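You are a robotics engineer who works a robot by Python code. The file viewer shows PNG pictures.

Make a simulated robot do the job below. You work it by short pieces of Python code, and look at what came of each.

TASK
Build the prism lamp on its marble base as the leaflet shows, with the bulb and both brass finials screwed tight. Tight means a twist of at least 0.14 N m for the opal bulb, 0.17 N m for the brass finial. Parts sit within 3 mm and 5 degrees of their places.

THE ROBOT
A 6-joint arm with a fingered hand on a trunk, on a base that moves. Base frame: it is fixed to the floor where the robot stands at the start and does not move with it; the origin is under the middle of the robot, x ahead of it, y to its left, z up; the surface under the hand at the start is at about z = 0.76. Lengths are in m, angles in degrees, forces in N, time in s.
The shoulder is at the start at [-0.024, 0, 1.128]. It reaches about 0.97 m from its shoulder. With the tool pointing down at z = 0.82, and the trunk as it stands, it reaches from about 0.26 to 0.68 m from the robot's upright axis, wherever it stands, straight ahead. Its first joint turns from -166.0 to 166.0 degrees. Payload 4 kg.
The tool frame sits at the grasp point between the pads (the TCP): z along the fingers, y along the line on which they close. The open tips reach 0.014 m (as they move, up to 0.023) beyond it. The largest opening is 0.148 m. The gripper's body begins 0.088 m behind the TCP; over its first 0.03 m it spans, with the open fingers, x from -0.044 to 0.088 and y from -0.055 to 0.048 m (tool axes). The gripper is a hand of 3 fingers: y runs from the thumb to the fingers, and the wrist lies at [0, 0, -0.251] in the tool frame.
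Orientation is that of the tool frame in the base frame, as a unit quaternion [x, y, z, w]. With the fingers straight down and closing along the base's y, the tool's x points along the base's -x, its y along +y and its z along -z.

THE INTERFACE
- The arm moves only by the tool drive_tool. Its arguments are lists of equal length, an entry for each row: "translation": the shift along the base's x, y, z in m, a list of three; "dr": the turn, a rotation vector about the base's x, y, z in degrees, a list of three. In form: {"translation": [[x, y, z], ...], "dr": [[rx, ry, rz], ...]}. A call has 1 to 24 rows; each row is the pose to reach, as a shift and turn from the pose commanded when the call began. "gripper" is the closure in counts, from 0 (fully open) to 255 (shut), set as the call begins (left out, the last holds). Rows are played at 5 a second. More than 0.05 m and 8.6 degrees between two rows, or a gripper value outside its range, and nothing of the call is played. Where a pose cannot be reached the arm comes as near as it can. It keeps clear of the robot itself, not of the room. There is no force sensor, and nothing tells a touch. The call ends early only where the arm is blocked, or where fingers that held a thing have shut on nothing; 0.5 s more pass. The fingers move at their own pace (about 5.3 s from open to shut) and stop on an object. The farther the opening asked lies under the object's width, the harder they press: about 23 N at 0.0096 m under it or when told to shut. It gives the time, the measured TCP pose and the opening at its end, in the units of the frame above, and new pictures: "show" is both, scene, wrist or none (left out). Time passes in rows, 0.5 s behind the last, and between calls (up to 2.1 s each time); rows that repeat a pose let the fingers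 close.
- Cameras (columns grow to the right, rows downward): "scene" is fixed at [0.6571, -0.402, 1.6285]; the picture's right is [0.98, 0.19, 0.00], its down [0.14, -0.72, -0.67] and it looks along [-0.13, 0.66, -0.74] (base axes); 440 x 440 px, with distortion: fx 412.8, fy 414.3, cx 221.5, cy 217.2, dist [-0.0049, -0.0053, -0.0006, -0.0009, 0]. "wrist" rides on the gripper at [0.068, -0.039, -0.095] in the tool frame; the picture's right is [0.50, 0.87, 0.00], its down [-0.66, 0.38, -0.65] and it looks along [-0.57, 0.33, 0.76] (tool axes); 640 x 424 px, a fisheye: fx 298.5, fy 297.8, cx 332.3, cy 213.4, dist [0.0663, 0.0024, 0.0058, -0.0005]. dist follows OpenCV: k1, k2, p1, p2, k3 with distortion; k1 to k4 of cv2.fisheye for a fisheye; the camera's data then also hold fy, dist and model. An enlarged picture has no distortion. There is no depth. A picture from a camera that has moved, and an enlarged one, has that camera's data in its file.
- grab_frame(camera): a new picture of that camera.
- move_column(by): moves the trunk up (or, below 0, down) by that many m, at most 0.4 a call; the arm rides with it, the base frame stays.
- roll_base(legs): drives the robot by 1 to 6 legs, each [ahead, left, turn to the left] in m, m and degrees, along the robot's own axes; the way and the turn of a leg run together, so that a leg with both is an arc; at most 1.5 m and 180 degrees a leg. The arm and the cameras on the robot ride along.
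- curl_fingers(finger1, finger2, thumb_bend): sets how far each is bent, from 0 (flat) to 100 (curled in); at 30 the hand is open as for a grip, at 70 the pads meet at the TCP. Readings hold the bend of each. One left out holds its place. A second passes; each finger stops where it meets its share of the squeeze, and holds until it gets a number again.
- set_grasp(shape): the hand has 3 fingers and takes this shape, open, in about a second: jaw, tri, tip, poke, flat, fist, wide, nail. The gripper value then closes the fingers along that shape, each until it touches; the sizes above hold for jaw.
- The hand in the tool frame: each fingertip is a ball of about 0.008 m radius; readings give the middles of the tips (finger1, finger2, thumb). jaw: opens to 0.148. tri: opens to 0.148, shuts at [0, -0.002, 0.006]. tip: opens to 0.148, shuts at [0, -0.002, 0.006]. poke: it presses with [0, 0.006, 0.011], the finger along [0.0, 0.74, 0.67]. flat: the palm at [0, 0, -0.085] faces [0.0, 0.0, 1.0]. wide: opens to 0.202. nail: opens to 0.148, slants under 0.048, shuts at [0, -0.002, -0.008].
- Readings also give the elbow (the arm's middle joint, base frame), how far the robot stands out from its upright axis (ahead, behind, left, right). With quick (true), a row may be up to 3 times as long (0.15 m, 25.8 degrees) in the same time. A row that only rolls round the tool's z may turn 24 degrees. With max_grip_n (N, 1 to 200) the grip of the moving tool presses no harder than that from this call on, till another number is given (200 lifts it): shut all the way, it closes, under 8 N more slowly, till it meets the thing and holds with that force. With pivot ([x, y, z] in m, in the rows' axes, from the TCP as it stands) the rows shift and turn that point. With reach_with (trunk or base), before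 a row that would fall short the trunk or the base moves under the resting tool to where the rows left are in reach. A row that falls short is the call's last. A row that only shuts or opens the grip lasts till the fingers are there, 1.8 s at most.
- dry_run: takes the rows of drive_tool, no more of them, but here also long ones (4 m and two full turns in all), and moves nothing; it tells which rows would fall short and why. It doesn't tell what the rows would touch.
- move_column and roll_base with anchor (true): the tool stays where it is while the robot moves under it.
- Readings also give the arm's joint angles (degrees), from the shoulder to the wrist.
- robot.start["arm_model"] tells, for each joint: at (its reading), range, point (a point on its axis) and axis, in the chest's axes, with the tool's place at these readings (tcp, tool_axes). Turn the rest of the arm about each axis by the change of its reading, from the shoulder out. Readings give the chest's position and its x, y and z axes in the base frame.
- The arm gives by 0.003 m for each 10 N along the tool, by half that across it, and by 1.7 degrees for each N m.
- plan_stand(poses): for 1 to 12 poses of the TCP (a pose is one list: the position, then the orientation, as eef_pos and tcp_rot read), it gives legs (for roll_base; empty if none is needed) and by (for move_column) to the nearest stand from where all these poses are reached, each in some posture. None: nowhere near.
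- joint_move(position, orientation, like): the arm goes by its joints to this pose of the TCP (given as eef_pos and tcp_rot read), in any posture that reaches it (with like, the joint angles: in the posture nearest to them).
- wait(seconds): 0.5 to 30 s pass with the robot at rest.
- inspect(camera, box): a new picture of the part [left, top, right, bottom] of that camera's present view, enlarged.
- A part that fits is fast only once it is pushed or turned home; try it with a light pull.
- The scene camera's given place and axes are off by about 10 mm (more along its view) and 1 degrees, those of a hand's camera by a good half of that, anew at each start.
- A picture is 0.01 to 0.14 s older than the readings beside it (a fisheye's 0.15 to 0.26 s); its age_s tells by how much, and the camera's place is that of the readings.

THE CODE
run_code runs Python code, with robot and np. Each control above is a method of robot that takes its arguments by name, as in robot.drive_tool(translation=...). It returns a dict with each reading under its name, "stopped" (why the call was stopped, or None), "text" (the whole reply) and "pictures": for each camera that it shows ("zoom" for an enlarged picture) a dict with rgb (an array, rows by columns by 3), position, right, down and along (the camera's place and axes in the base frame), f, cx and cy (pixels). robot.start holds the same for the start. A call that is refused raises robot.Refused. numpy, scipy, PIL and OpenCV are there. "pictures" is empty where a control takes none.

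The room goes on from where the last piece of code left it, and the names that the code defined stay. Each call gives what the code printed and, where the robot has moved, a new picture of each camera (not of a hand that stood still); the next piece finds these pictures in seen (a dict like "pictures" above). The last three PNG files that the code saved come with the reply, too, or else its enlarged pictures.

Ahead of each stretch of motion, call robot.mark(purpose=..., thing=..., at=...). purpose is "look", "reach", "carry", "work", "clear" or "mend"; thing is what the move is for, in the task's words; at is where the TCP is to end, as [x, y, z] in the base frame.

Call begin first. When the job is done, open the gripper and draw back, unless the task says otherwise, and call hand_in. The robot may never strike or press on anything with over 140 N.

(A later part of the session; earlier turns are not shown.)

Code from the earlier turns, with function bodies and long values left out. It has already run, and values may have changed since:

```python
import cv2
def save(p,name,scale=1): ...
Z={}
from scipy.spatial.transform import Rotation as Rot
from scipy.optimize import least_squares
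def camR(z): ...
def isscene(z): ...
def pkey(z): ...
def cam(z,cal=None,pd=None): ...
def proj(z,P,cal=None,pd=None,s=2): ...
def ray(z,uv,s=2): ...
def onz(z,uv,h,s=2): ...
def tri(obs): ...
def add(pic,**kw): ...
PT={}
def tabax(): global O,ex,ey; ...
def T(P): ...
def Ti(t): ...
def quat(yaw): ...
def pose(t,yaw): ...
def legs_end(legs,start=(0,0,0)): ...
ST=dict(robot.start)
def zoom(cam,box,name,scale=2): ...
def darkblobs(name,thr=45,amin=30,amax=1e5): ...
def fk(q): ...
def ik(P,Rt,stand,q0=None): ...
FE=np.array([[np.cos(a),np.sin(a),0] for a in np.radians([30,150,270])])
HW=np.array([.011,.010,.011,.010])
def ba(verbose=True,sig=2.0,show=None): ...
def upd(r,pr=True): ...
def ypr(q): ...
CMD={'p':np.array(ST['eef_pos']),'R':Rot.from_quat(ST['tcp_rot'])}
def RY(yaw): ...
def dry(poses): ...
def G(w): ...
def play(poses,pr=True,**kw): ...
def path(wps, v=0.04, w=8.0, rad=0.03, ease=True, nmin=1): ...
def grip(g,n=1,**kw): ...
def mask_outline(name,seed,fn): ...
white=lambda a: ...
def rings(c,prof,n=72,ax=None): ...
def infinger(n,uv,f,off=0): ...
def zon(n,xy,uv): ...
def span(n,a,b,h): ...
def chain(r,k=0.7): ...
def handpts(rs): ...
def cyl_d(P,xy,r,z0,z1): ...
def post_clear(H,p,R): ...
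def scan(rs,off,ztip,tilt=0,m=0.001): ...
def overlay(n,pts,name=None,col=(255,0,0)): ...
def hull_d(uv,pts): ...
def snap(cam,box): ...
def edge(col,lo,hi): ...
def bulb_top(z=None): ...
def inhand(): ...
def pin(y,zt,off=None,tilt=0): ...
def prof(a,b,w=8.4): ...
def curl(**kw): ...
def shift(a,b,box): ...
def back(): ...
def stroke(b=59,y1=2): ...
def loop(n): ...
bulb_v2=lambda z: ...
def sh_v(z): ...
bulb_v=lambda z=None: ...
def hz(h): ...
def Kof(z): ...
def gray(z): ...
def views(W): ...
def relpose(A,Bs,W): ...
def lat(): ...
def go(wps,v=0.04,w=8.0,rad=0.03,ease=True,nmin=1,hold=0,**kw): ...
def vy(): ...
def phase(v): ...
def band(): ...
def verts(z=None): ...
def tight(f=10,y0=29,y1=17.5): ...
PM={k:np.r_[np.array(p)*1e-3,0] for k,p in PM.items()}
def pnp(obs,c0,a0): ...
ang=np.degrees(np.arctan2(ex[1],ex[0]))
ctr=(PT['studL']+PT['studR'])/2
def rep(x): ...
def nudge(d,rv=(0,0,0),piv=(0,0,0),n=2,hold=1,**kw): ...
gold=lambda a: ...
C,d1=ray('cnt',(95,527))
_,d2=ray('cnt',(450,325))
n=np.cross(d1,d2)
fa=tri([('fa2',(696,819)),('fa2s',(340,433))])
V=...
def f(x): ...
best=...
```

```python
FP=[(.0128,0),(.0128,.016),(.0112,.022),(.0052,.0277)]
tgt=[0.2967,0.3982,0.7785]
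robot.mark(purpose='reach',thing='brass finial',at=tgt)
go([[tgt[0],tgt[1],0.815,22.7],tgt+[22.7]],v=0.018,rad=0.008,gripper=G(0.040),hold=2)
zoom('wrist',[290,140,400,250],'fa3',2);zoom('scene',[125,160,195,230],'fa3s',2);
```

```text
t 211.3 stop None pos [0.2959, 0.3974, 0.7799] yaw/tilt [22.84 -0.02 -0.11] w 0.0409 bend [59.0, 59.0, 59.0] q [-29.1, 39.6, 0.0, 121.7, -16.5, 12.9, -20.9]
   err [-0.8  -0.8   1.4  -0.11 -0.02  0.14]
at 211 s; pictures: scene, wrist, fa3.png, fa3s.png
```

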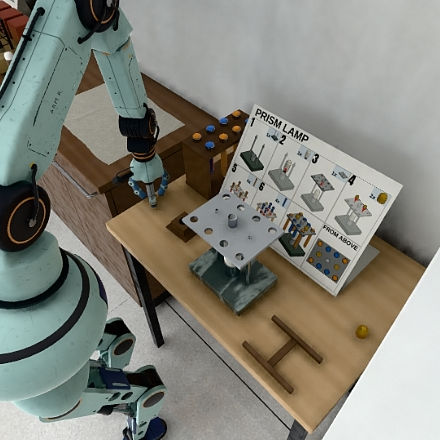

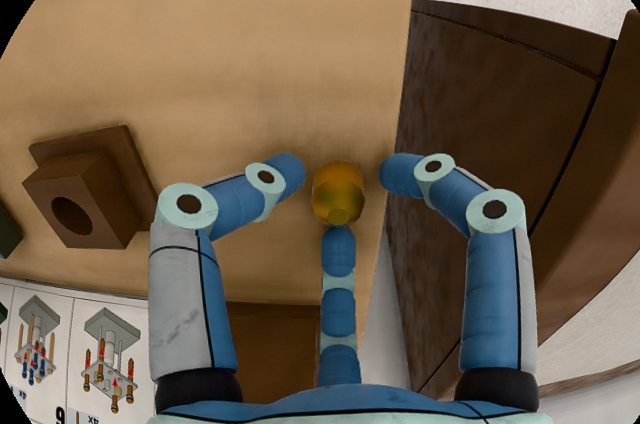

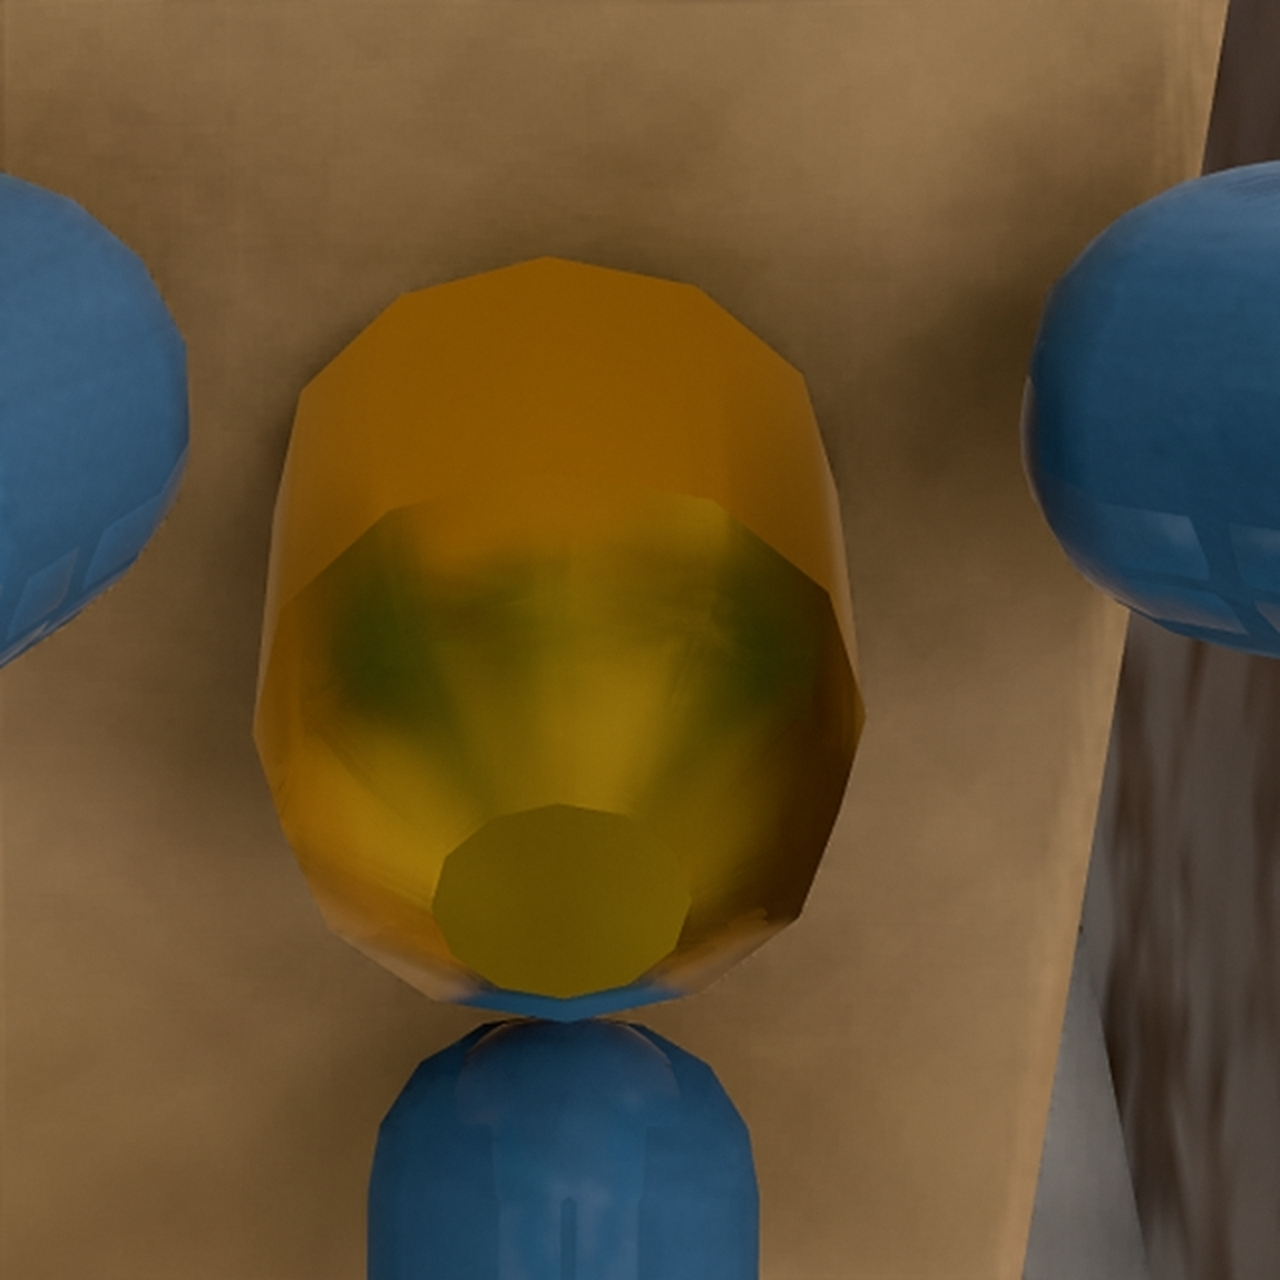

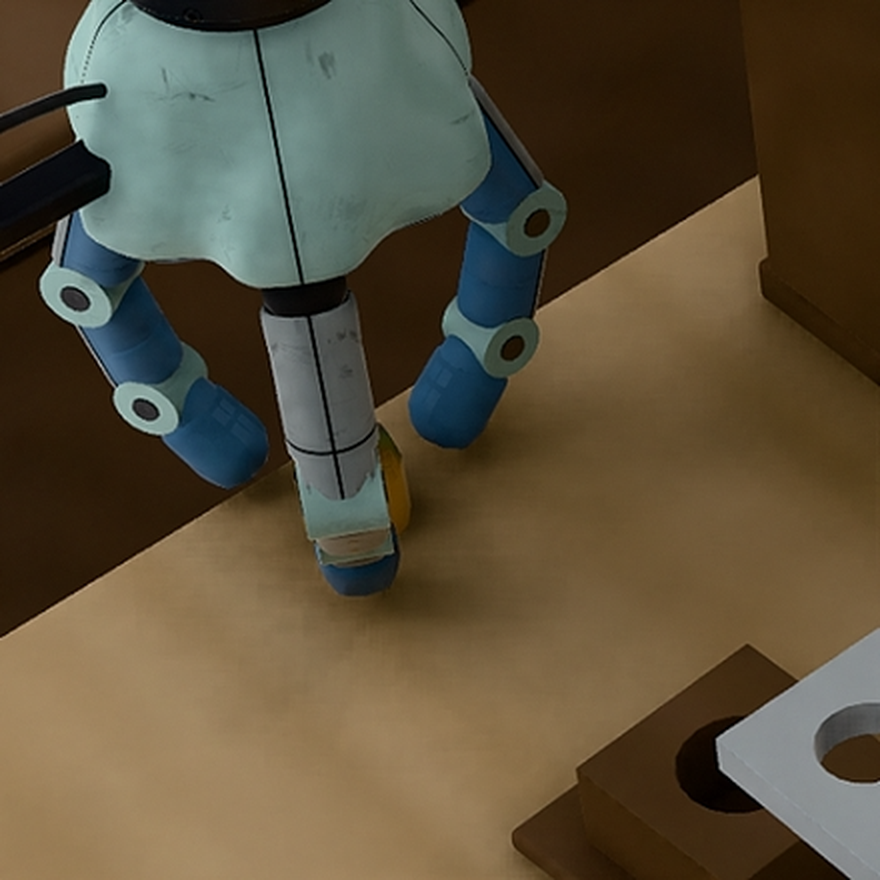

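```python
def finfit(n,V,free=False,tilt=True):
    z=Z[n];y=ypr(z['rot'].as_quat())[0]
    def f(x):
        ax=Rot.from_rotvec([x[4],x[5],0]);pr=np.array(FP)
        if free: pr=np.array([(.013,0),(.013,x[6]),(x[7],x[8]),(x[9],x[10])])
        r=[proj(n,x[:3]+ax.apply([pr[l,0]*np.cos(x[3]-i*np.pi/6),pr[l,0]*np.sin(x[3]-i*np.pi/6),pr[l,1]]))-uv for (l,i),uv in V.items()]
        return np.r_[np.ravel(r),x[4:6]*(10 if tilt else 1e4)]
    x0=np.r_[z['tcp']-[0,0,.019],np.radians(y+210),0,0]
    if free: x0=np.r_[x0,.016,.0112,.022,.0052,.028]
    s=least_squares(f,x0,x_scale=.001,loss='soft_l1');x=s.x
    print('bottom-tcp',np.round((x[:3]-z['tcp'])*1e3,2),'tilt',np.degrees(x[4:6]),'ang',np.degrees(x[3]),'rms',np.std(s.fun),x[6:]);return x
V3={(0,0):(548,257),(0,1):(695,285),(0,2):(804,376),(0,-1):(402,294),(0,-2):(301,392),(0,3):(838,497),(1,3):(865,716),(1,-3):(254,733),(1,2):(832,595),(1,-2):(282,611),(1,1):(714,500),(1,-1):(393,510),(2,4):(802,917),(2,6):(565,1022),(2,-5):(437,1000),(3,0):(560,803),(3,3):(691,900),(3,-3):(432,907),(3,6):(564,997)}
x=finfit('fa3',V3,free=True,tilt=False)
```

```text
bottom-tcp [  2.53   1.49 -25.21] tilt [-0.0005 -0.0008] ang 235.8499826715101 rms 1.4592963057770185 [0.0165 0.0115 0.0226 0.0052 0.0279]
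at 211 s; pictures: none, as the robot has not moved
```

```python
FP=[(.0125,0),(.0125,.016),(.011,.0218),(.005,.027)]
x=finfit('fa3',V3,tilt=False)
robot.mark(purpose='reach',thing='brass finial',at=list(CMD['p']))
nudge([0.0003,-0.001,-0.0012],n=1,hold=0,gripper=G(0.031))
grip(255,max_grip_n=10);print(ST['fingertips'])
assert 0.018<ST['width']<0.027
sL=PT['studL'];tgt=[sL[0],sL[1],1.005]
wps=[np.r_[CMD['p'][:2],0.86,25],np.r_[Ti([-0.2,0.0,1.03]),62],np.r_[sL[:2],1.03,85],tgt+[85]]
robot.mark(purpose='carry',thing='brass finial',at=tgt)
go(wps,v=0.03,rad=0.02,hold=2)
zoom('wrist',[285,125,405,245],'fa4',2);zoom('scene',[192,170,252,230],'fa4s',2);
```

```text
bottom-tcp [  0.6   -1.25 -20.44] tilt [ 0.     -0.0011] ang 235.80086333627253 rms 1.6864223471121067 []
t 212.0 stop None pos [0.2957, 0.3953, 0.7784] yaw/tilt [22.84 -0.02 -0.11] w 0.033 bend [63.0, 63.0, 61.0] q [-29.0, 39.7, 0.0, 121.8, -16.8, 12.6, -20.7]
   err [-1.3  -1.9   1.1  -0.11 -0.02  0.14]
t 213.0 stop None pos [0.2957, 0.3954, 0.7782] yaw/tilt [22.84 -0.02 -0.11] w 0.02 bend [65.0, 65.0, 65.0] q [-29.0, 39.7, 0.0, 121.8, -16.8, 12.6, -20.7]
   err [-1.3  -1.8   0.9  -0.11 -0.02  0.14]
[[0.0157, 0.009, 0.005], [-0.0155, 0.0094, 0.0054], [0.0, -0.0171, 0.0054]]
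t 217.0 stop None pos [0.526, 0.2046, 1.0039] yaw/tilt [84.89  0.17 -0.15] w 0.0204 bend [65.0, 65.0, 65.0] q [15.6, 5.6, 0.0, 124.6, 2.9, 42.8, -145.7]
   err [ 0.87  0.35 -1.1  -0.15  0.17 -0.11]
at 217 s; pictures: scene, wrist, fa4.png, fa4s.png
```

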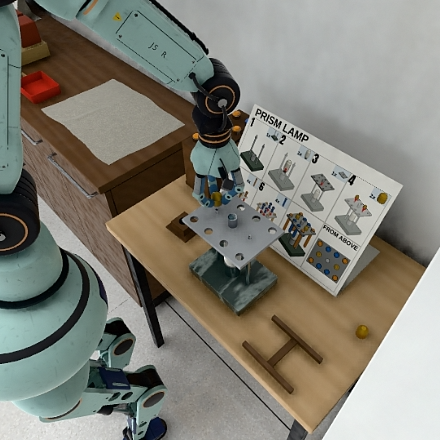

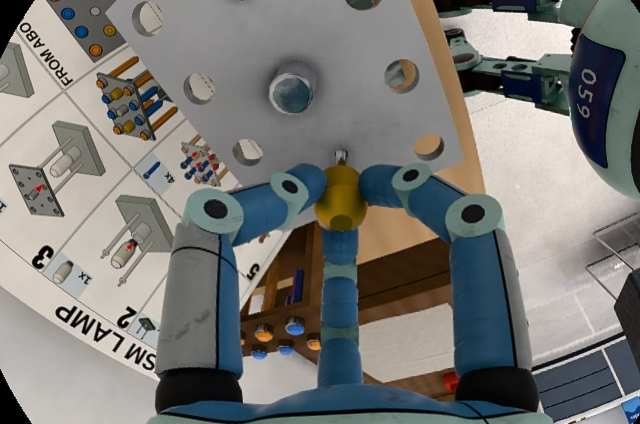

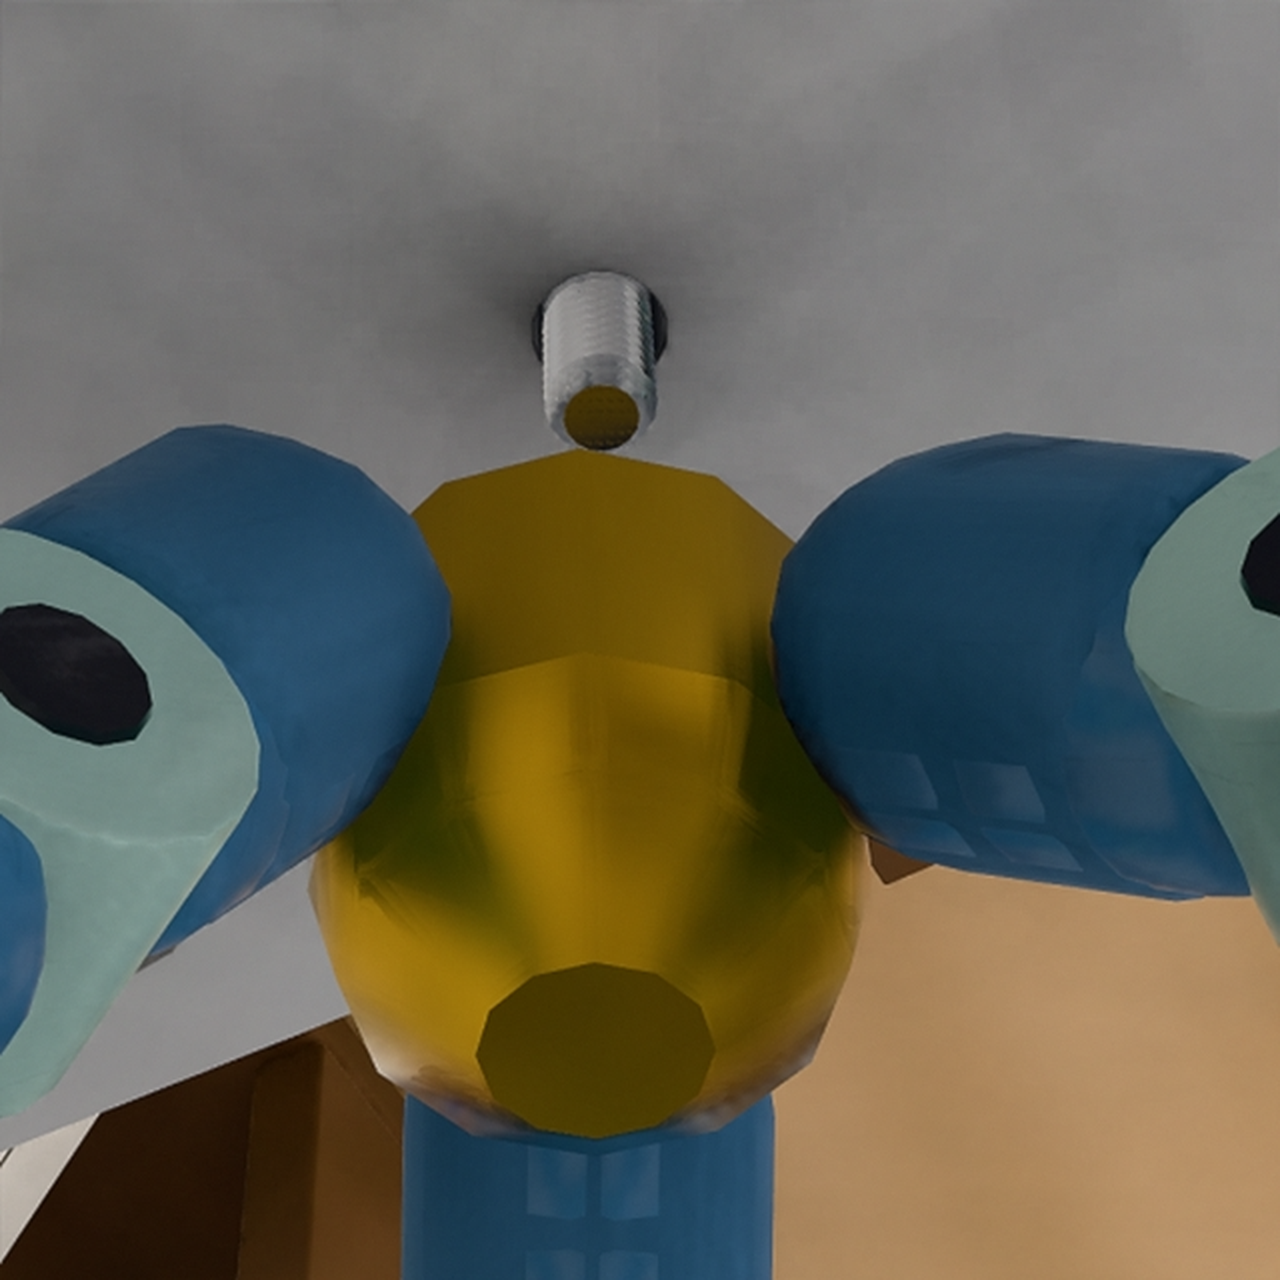

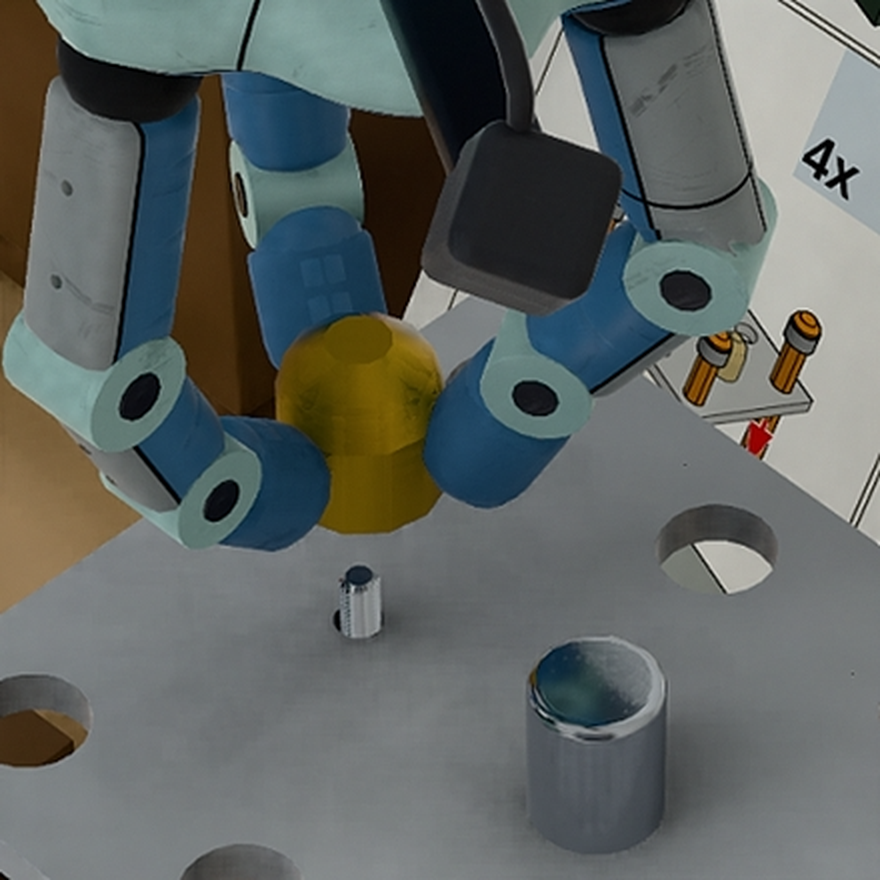

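```python
V4={(0,0):(581,449),(0,1):(716,477),(0,-1):(444,484),(1,0):(587,653),(1,1):(737,679),(1,-1):(438,686),(1,-3):(307,887),(2,4):(812,1060),(2,-4):(377,1072),(2,5):(714,1132),(2,-5):(474,1138),(3,0):(595,962),(3,3):(714,1050),(3,-3):(476,1055),(3,6):(597,1137),(3,1):(657,973),(3,-1):(534,977)}
x=finfit('fa4',V4);top=x[:3]+Rot.from_rotvec([x[4],x[5],0]).apply([0,0,.027])
st=onz('fa4',(602,417),sL[2]);print('stud seen - map',(st-sL)*1e3,'bottom - stud',(x[:3]-st)*1e3)
st2=tri([('fa4',(602,417)),('fa4s',(360,575))]);top2=tri([('fa4',(595,1052)),('fa4s',(358,339))]);print('tri: stud',st2,'top-stud',(top2-st2)*1e3,'fit top-stud',(top-st)*1e3)
kn=onz('fa4s',(598,680),0.9855);print(kn,ctr,zon('fa4s',ctr,(598,680)))
def knob_clear(H,p,R):
    P=R.apply(H[:,:3])+p;return (cyl_d(P,ctr[:2],.01,.95,.9855)-H[:,3]).min()
for zt_ in (.972,.976,.979,.981,.983):
    print(zt_,[[round(knob_clear(handpts([r]*3),np.r_[sL[:2],zt_+.006],RY(y))*1e3,1) for y in (105,80,52,25,-40,-67)] for r in (.0195,.025)])
```

```text
bottom-tcp [ -1.25  -0.16 -16.42] tilt [ 0.3665 -0.113 ] ang 297.3168036258938 rms 1.6306220911425655 []
stud seen - map [-0.286  -2.9073  0.    ] bottom - stud [-0.0929  3.0918 18.9964]
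tri: stud [0.5271 0.1972 0.9765] top-stud [ 0.8123  0.9885 46.509 ] fit top-stud [-0.1461  2.9191 45.9957]
[0.5655 0.1745 0.9855] [0.5652 0.1745 0.9685] (np.float64(0.9854), np.float64(2.0))
0.972 [[np.float64(20.7), np.float64(7.8), np.float64(0.8), np.float64(8.6), np.float64(5.2), np.float64(-4.7)], [np.float64(20.8), np.float64(6.1), np.float64(-2.8), np.float64(7.1), np.float64(4.0), np.float64(-7.7)]]
0.976 [[np.float64(21.0), np.float64(9.4), np.float64(3.3), np.float64(10.1), np.float64(6.3), np.float64(-1.8)], [np.float64(20.8), np.float64(7.2), np.float64(-0.6), np.float64(8.1), np.float64(5.2), np.float64(-4.8)]]
0.979 [[np.float64(21.3), np.float64(10.5), np.float64(5.0), np.float64(11.2), np.float64(7.7), np.float64(0.5)], [np.float64(20.9), np.float64(8.1), np.float64(1.0), np.float64(8.9), np.float64(6.1), np.float64(-2.7)]]
0.981 [[np.float64(21.6), np.float64(11.3), np.float64(6.2), np.float64(12.0), np.float64(8.7), np.float64(2.1)], [np.float64(21.1), np.float64(8.7), np.float64(2.1), np.float64(9.6), np.float64(6.9), np.float64(-1.2)]]
0.983 [[np.float64(21.9), np.float64(12.1), np.float64(7.3), np.float64(12.7), np.float64(9.6), np.float64(3.6)], [np.float64(21.2), np.float64(9.4), np.float64(3.2), np.float64(10.2), np.float64(7.7), np.float64(0.3)]]
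at 217 s; pictures: none, as the robot has not moved
```

```python
for h in (1.0135,1.0145,1.0155): print(h,(onz('fa4s',(358,339),h)-onz('fa4s',(360,575),sL[2]))[:2]*1e3)
print((onz('fa4s',(360,575),sL[2])-sL)*1e3)
z=Z['fa4'];print(proj(z,z['tcp']+z['rot'].apply([[0,0,-.0106],[0,0,.0164],FE[1]*.0205+[0,0,.006]])))
for n,obs in [('fa4s',[(0,0,-1,(139,397)),(0,1,-1,(221,501)),(2,0,1,(685,291)),(2,1,1,(535,398))])]:
    for f_,j,sd,uv in obs: print(f_,j,infinger(n,uv,f_,sd*HW[j]))
print(infinger('fa4',(68,672),2,HW[3]))
```

```text
1.0135 [0.034 3.96 ]
1.0145 [0.2392 2.9747]
1.0155 [0.4445 1.9893]
[0.3258 0.271  0.    ]
[[ 563.2016 1048.765 ]
 [ 559.2237  667.2095]
 [ 549.7151 1125.4374]]
0 0 [ 0.0488 -0.0436]
0 1 [ 0.0344 -0.0122]
2 0 [ 0.0493 -0.0437]
2 1 [ 0.0282 -0.017 ]
[ 0.0262 -0.0124]
at 217 s; pictures: none, as the robot has not moved
```

```python
from scipy.ndimage import map_coordinates
HOLES=[k for k in PM if k[0]=='h']
def platefit(zs,x0,iters=((22,),(10,),(5,),(4,)),skip=(),out=None,fix=None):
    a=np.radians(np.arange(0,360,10));pts=[];nrm=[]
    for k in HOLES:
        if k in skip: continue
        pts.append(PM[k]+.00922*np.c_[np.cos(a),np.sin(a),0*a]);nrm.append(np.c_[np.cos(a),np.sin(a),0*a])
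    pts=np.concatenate(pts);nrm=np.concatenate(nrm);tan=np.cross([0,0,1],nrm);x=np.array(x0,float)
    ims=[cv2.GaussianBlur(z['rgb'].astype(np.float32),(0,0),.8) for z in zs]
    W=lambda x,P:x[:3]+Rot.from_euler('zyx',x[3:],degrees=True).apply(P)
    for (rg,) in iters:
        M=[]
        for z,im in zip(zs,ims):
            C,Rc=cam(z);front=(W(x,pts)-C)@Rc[:,2]>0.02
            uv=proj(z,W(x,pts),s=1);t=proj(z,W(x,pts+tan*1e-4),s=1)-uv;n=np.c_[t[:,1],-t[:,0]];n/=np.linalg.norm(n,axis=1)[:,None]
            n*=np.sign((n*(proj(z,W(x,pts+nrm*1e-4),s=1)-uv)).sum(1))[:,None]
            ss=np.arange(rg,-rg-.1,-.5);S=uv[:,None]+ss[None,:,None]*n[:,None];ok=front&(S.min((1,2))>1)&(S.max((1,2))<im.shape[0]-2)
            I=np.stack([map_coordinates(im[...,c],[S[...,1],S[...,0]],order=1) for c in range(3)],-1)
            o=I[:,:3].mean(1);ok&=((o.max(1)-o.min(1))<0.13*o.max(1))&(o.max(1)>55)
            g=np.linalg.norm(np.diff(I,axis=1),axis=2);ii=[];tt=[]
            for i in np.flatnonzero(ok):
                if g[i].max()<6: continue
                j=int(np.argmax(g[i]>6))
                while j+1<len(g[i]) and g[i,j+1]>g[i,j]: j+=1
                if j<2 or j>len(g[i])-2: continue
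                w=g[i,j-1:j+2];ii.append(i);tt.append(uv[i]+n[i]*(ss[j]-.25-.5*(w[2]-w[0])/(2*(2*w[1]-w[0]-w[2])+1e-9)))
            if ii: M.append((z,np.array(ii),np.array(tt),n[ii]))
        def f(y):
            r=np.concatenate([((np.atleast_2d(proj(z,W(y,pts[ii]),s=1))-tt)*n).sum(1) for z,ii,tt,n in M])
            return np.r_[r,(y[3:]-x0[3:])/0.15] if fix is None else np.r_[r,(y-x0)*fix]
        s=least_squares(f,x,x_scale=[.001]*3+[.1]*3,loss='cauchy',f_scale=max(rg/8,.5));x=s.x
    if out:
        im=zs[0]['rgb'].copy()
        for u,v in proj(zs[0],W(x,pts),s=1):
            if 0<u<2000 and 0<v<2000: cv2.circle(im,(int(round(u)),int(round(v))),1,(255,0,0),-1)
        save(im,out+'.png')
    print('platefit n',len(s.fun),'med',round(float(np.median(abs(s.fun))),2),x);return x
PL=pnp({'p7':dict(hr0=(138.5,288),hr1=(244.5,374),hr2=(356.5,465),hr3=(475,561),hl3=(713.5,371),pFR=(478,642),pFL=(804,372),pNR=(52,286))},ctr,ang);print(PL)
PL=platefit([Z['p7']],PL)
zw=zoom('wrist',[170,30,470,200],'fa4p',1)
xw=platefit([zw],PL-[0,0,.003,0,0,0],out='fit')
def mapto(P,xw): return xw[:3]+(Rot.from_euler('zyx',xw[3:],degrees=True)*Rot.from_euler('zyx',PL[3:],degrees=True).inv()).apply(P-PL[:3])
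s1=mapto(sL,xw);print('stud',s1,proj('fa4',s1),'bottom-stud',(x[:3]-s1)*1e3,(x[:3]-onz('fa4',(602,417),s1[2]))*1e3)
```

```text
res [ 0.6 -0.1  0.7  0.3  0.5  0.3 -0.1  0.4 -1.1 -0.8 -0.3 -0.6  0.7  0.5 -1.8 -0.2]
[  0.565    0.1752   0.9585 -36.3634  -0.0665   0.1828]
platefit n 198 med 0.17 [  0.5651   0.1746   0.9592 -36.4665  -0.0711  -0.1383]
platefit n 177 med 0.23 [  0.5641   0.1733   0.956  -36.6063  -0.2827   0.0103]
stud [0.5241 0.203  0.9652] [599.0731 414.252 ] bottom-stud [ 0.6529  1.4283 22.3213] [ 0.8697  1.3462 22.3213]
at 217 s; pictures: fa4p.png, fit.png
```

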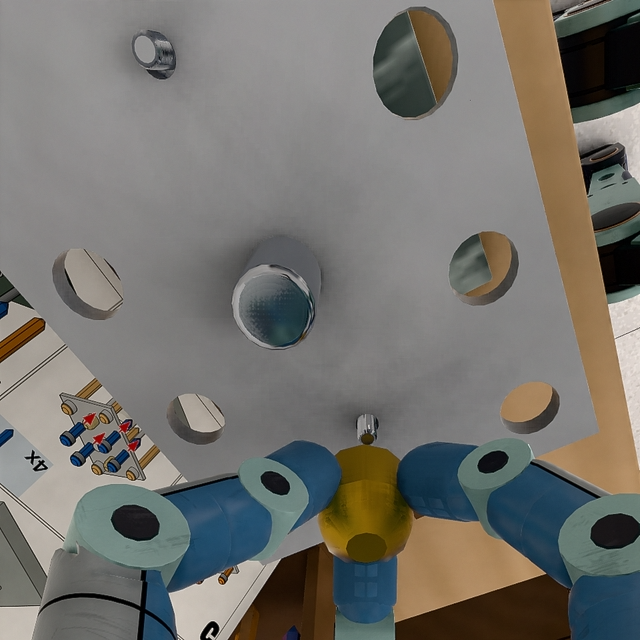

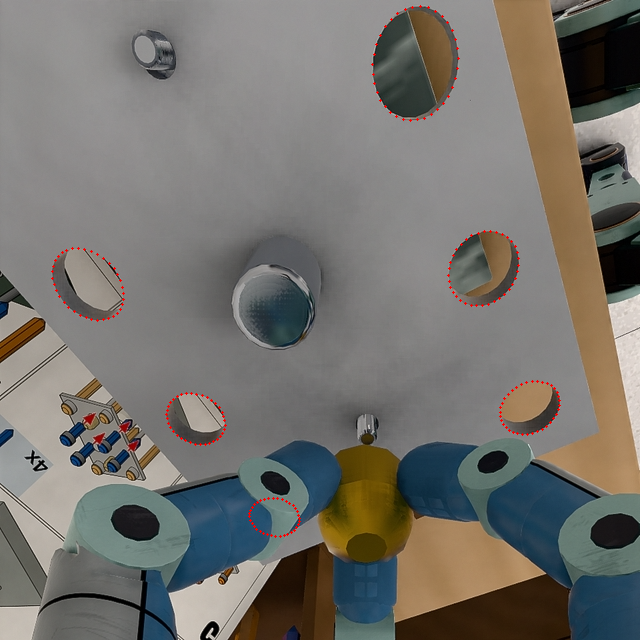

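```python
z=Z['fa4'];FB=z['rot'].inv().apply(x[:3]-z['tcp']);print(FB)
def rel(P,box=[170,30,470,200],dz=0.001):
    z=snap('wrist',box);xw=platefit([z],PL-[0,0,dz,0,0,0],out='fit');return z['tcp']+z['rot'].apply(FB)-mapto(P,xw)
d=np.array([-0.0008,-0.0013,-0.0175])
robot.mark(purpose='carry',thing='brass finial',at=list(CMD['p']+d))
nudge(d,(0,0,20),CMD['R'].apply(FB),n=4,hold=2)
print(rel(sL,[170,30,480,230])*1e3)
zoom('scene',[192,170,252,230],'fa5s',2);
```

```text
[0.0002 0.0012 0.0164]
t 218.4 stop None pos [0.5247, 0.2032, 0.9887] yaw/tilt [105.11   0.12  -0.34] w 0.0202 bend [65.0, 65.0, 65.0] q [15.5, 7.4, 0.0, 125.8, 2.9, 39.9, -165.9]
   err [ 0.49 -0.16  1.2  -0.34  0.12  0.11]
platefit n 144 med 0.22 [  0.5641   0.1726   0.9576 -36.5245  -0.1066   0.041 ]
[-0.5459  0.2789  5.3664]
at 218 s; pictures: scene, wrist, fit.png, fa5s.png
```

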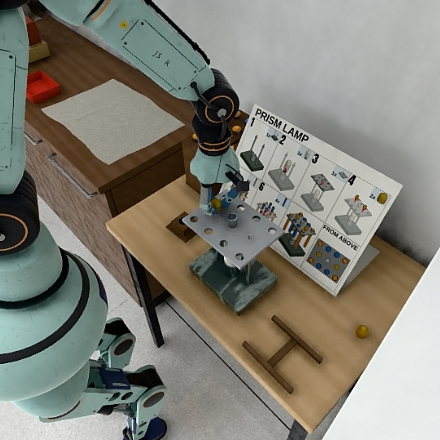

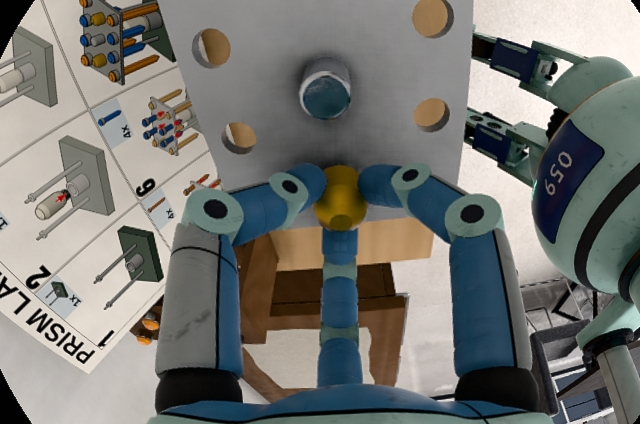

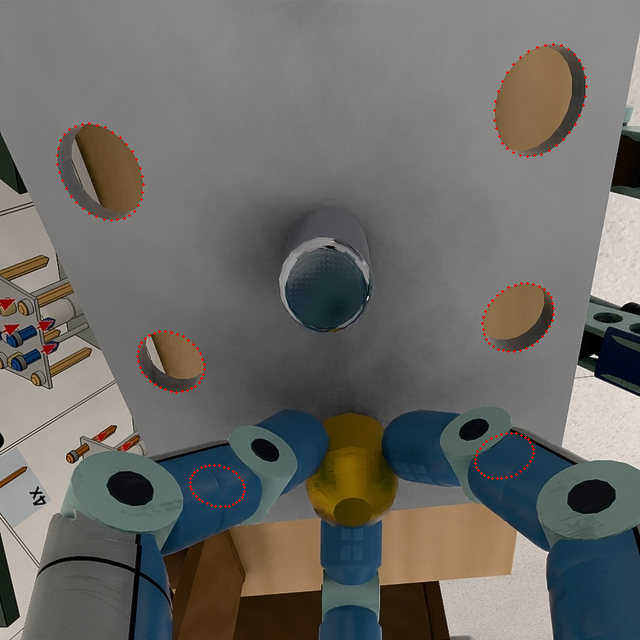

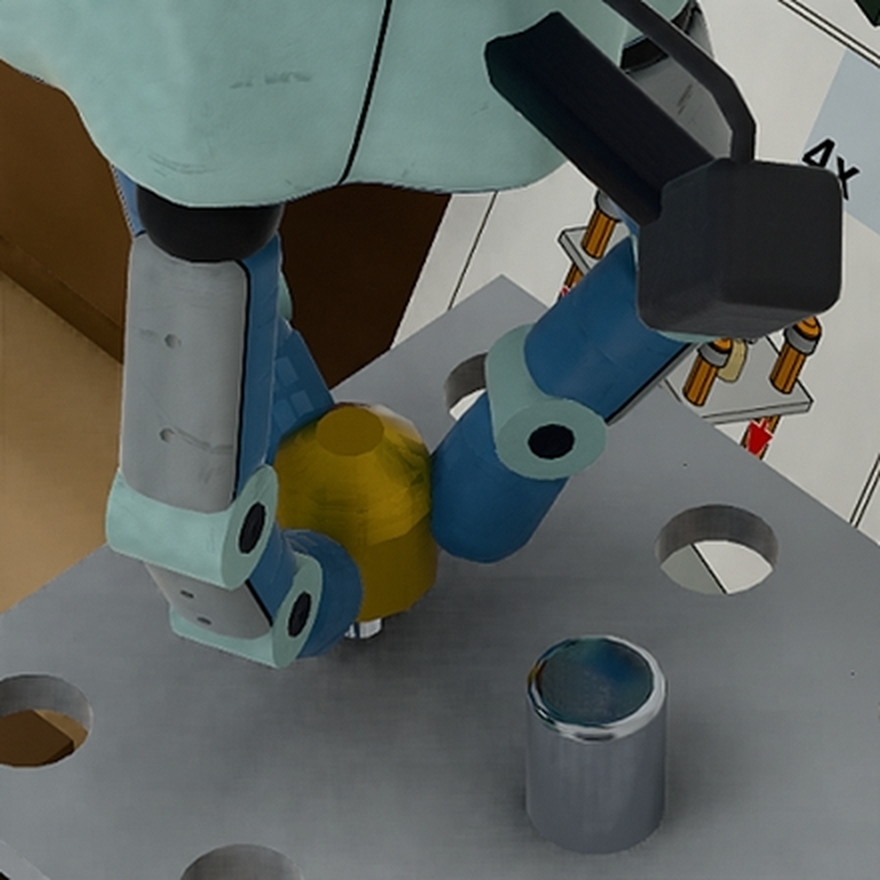

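```python
d=np.array([0.0005,-0.0003,-0.0075])
robot.mark(purpose='carry',thing='brass finial',at=list(CMD['p']+d))
nudge(d,n=3,hold=1);a=rel(sL,[170,30,480,230])*1e3;print(a)
if a[2]<-1:
    nudge([0,0,-.0025],n=1,hold=1);print(rel(sL,[170,30,480,230])*1e3)
zoom('scene',[192,170,252,230],'fa5s',2);zoom('wrist',[285,125,405,245],'fa5',2);
```

```text
t 219.3 stop None pos [0.5257, 0.2017, 0.9796] yaw/tilt [104.95   0.12  -0.34] w 0.0201 bend [65.0, 65.0, 65.0] q [15.7, 8.3, 0.0, 126.2, 3.0, 38.6, -166.1]
   err [ 0.99 -1.36 -0.4  -0.34  0.12 -0.05]
platefit n 143 med 0.26 [  0.5651   0.173    0.9564 -36.6586  -0.0533  -0.0853]
[-0.6581 -1.6524 -2.4961]
t 219.8 stop None pos [0.5258, 0.2017, 0.9793] yaw/tilt [104.95   0.12  -0.34] w 0.0201 bend [65.0, 65.0, 65.0] q [15.7, 8.4, 0.0, 126.2, 3.0, 38.5, -166.1]
   err [ 1.09 -1.36  1.8  -0.34  0.12 -0.05]
platefit n 142 med 0.21 [  0.565    0.1735   0.9583 -36.6583  -0.0632  -0.0054]
[-0.4003 -2.1683 -4.7606]
at 220 s; pictures: scene, wrist, fit.png, fa5s.png, fa5.png
```

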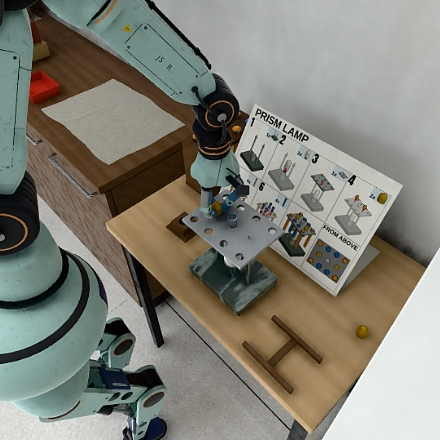

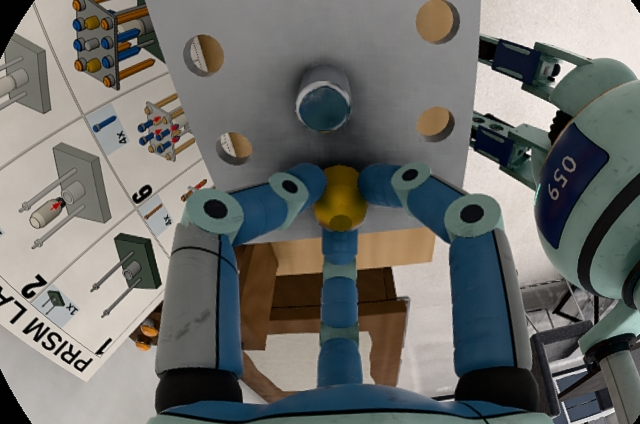

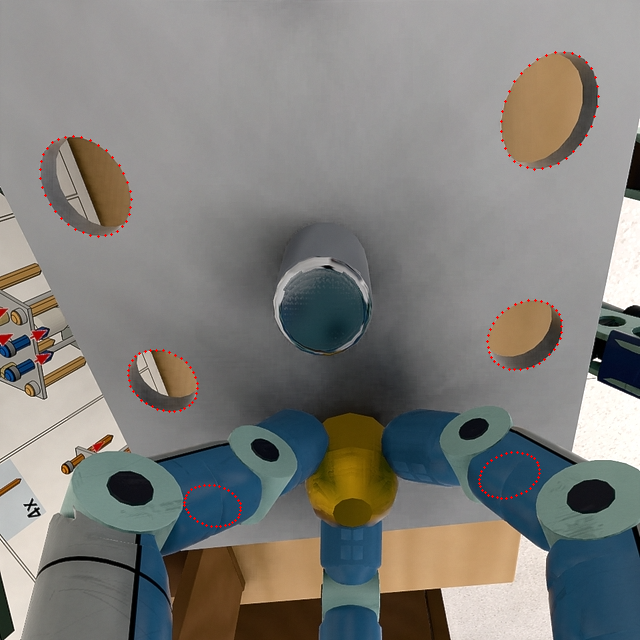

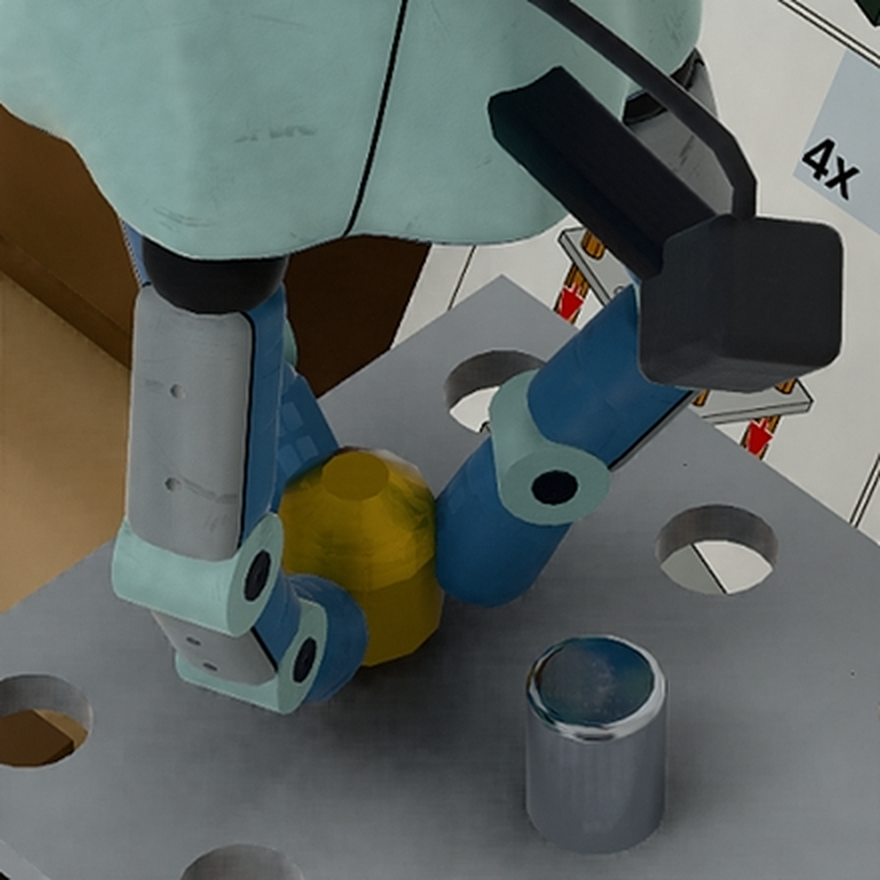

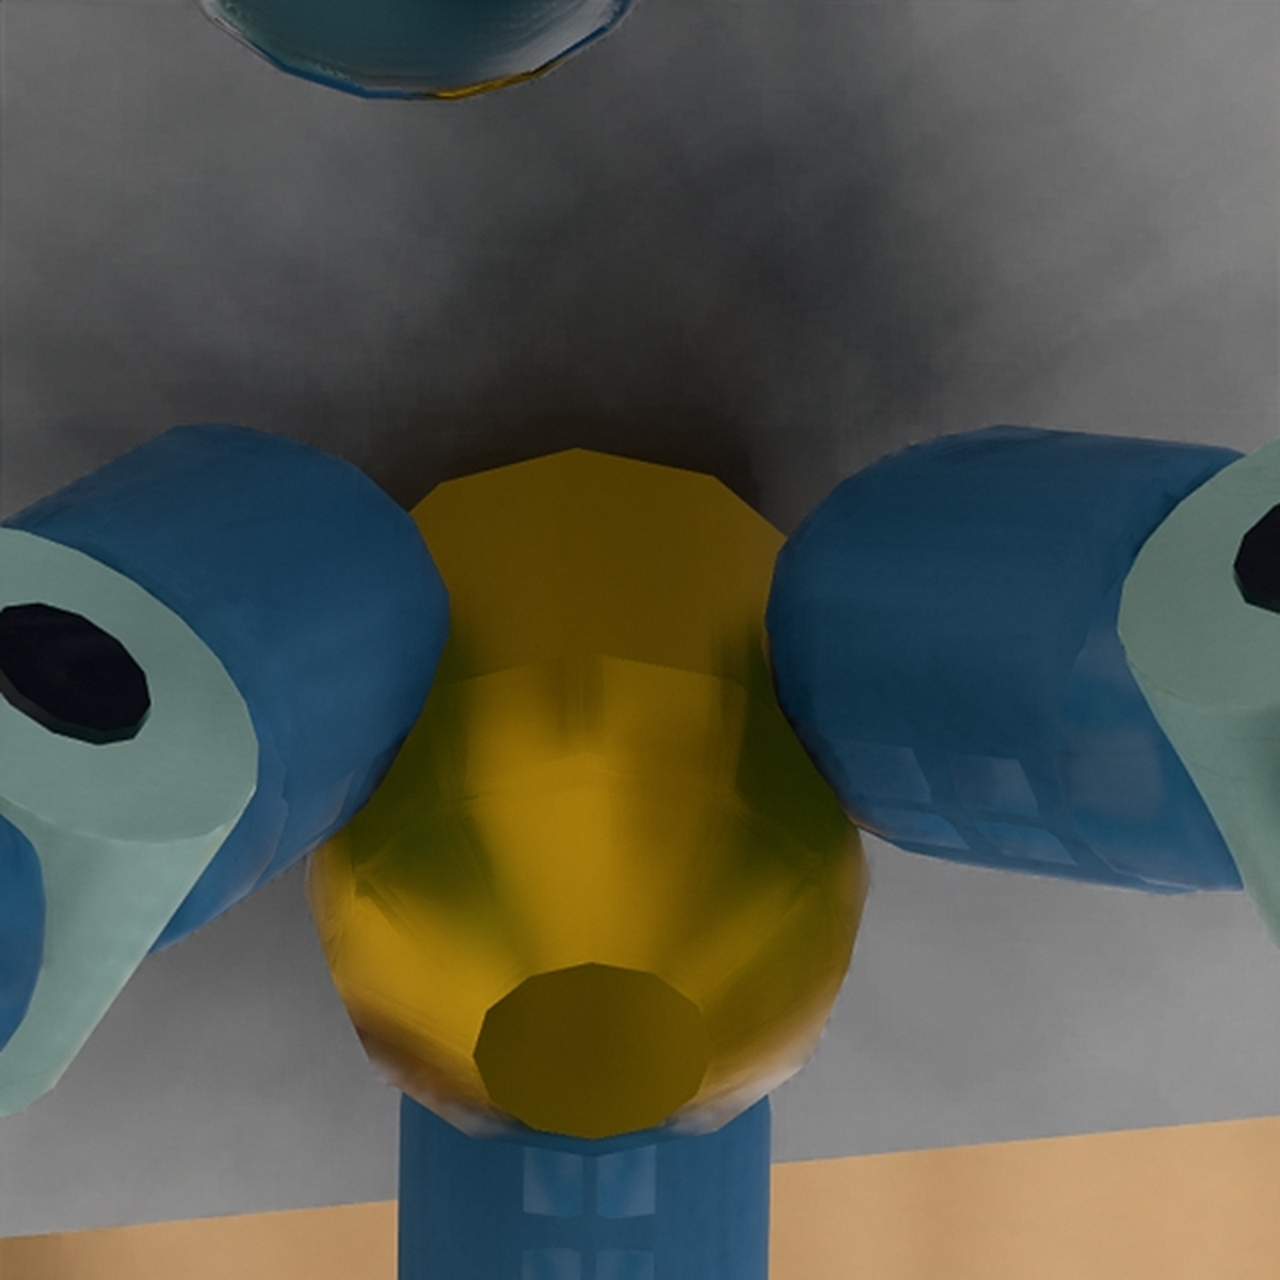

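```python
sLs=onz('fa4s',(360,575),sL[2])
print(zon('fa5s',sLs,(355,475)),(onz('fa5s',(355,475),0.9907)-sLs)*1e3)
zs_=[snap('wrist',b) for b in ([170,20,280,180],[400,0,480,150])]
xw=platefit(zs_,PL-[0,0,.001,0,0,0]);z=zs_[0];print((z['tcp']+z['rot'].apply(FB)-mapto(sL,xw))*1e3)
print(platefit([snap('scene',[175,180,295,300])],PL),PL)
```

```text
(np.float64(0.9898), np.float64(1.7)) [-0.0349 -0.9769 22.2181]
platefit n 139 med 0.41 [  0.565    0.1735   0.9583 -36.6606  -0.0749   0.0615]
[-0.373  -2.1308 -4.7994]
platefit n 267 med 0.16 [  0.5651   0.1747   0.9592 -36.5006  -0.1013  -0.1383]
[  0.5651   0.1747   0.9592 -36.5006  -0.1013  -0.1383] [  0.5651   0.1746   0.9592 -36.4665  -0.0711  -0.1383]
at 220 s; pictures: 532_zoom.png, 533_zoom.png, 534_zoom.png
```

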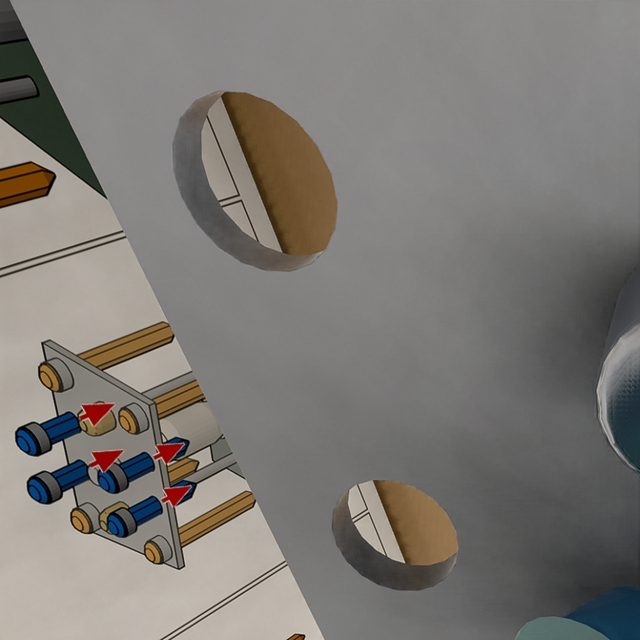

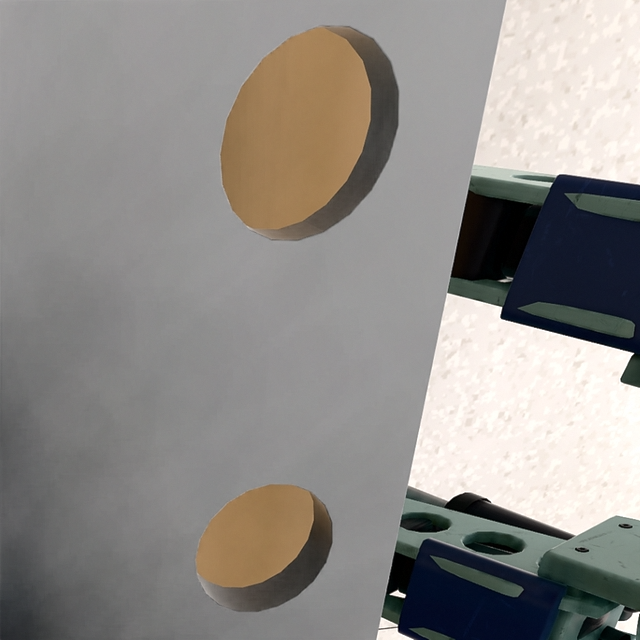

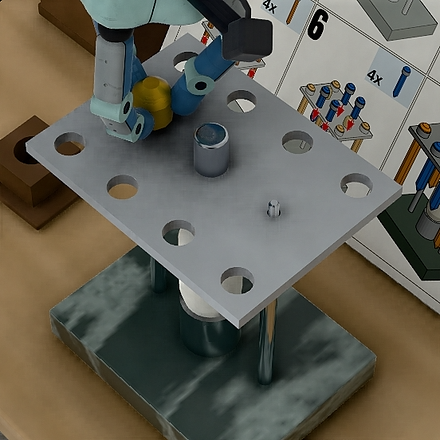

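```python
robot.mark(purpose='work',thing='brass finial',at=list(CMD['p']))
p0,R0=CMD['p'].copy(),CMD['R'];piv=R0.apply(FB)*[1,1,0];rows=[]
for i,t in enumerate(prof(105,-33)):
    dR=Rot.from_euler('z',-138*t,degrees=True);rows.append((p0+np.array([0.0002,0.0012,-0.0008])*min(1,(i+1)/2)+[0,0,-.0004*t]+piv-dR.apply(piv),dR*R0))
play(rows+rows[-1:]);CMD['yaw']=-33
print(rel(sL,[150,30,530,300])*1e3)
zoom('scene',[192,170,252,230],'fa6s',2)
nudge([0,0,0.0045],n=1,hold=1);print(rel(sL,[150,30,530,300])*1e3)
zoom('scene',[192,170,252,230],'fa7s',2);
```

```text
t 223.8 stop None pos [0.5248, 0.2035, 0.9791] yaw/tilt [-32.99   0.11   0.03] w 0.0211 bend [65.0, 65.0, 65.0] q [15.6, 8.3, 0.0, 126.6, 3.3, 38.0, -28.3]
   err [1.43 0.88 2.8  0.03 0.11 0.01]
platefit n 149 med 0.2 [  0.5668   0.1733   0.9586 -37.8762   0.3675  -0.1779]
[-2.3316  0.6655 -5.5178]
t 224.3 stop None pos [0.5248, 0.203, 0.9791] yaw/tilt [-32.99   0.11   0.03] w 0.0204 bend [65.0, 65.0, 65.0] q [15.8, 8.0, 0.0, 126.7, 3.5, 38.1, -28.5]
   err [ 1.43  0.38 -1.7   0.03  0.11  0.01]
platefit n 145 med 0.2 [  0.5659   0.173    0.9579 -36.5736  -0.0137  -0.1318]
[-0.676   1.4418 -4.5694]
at 224 s; pictures: scene, wrist, fa6s.png, fit.png, fa7s.png
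```

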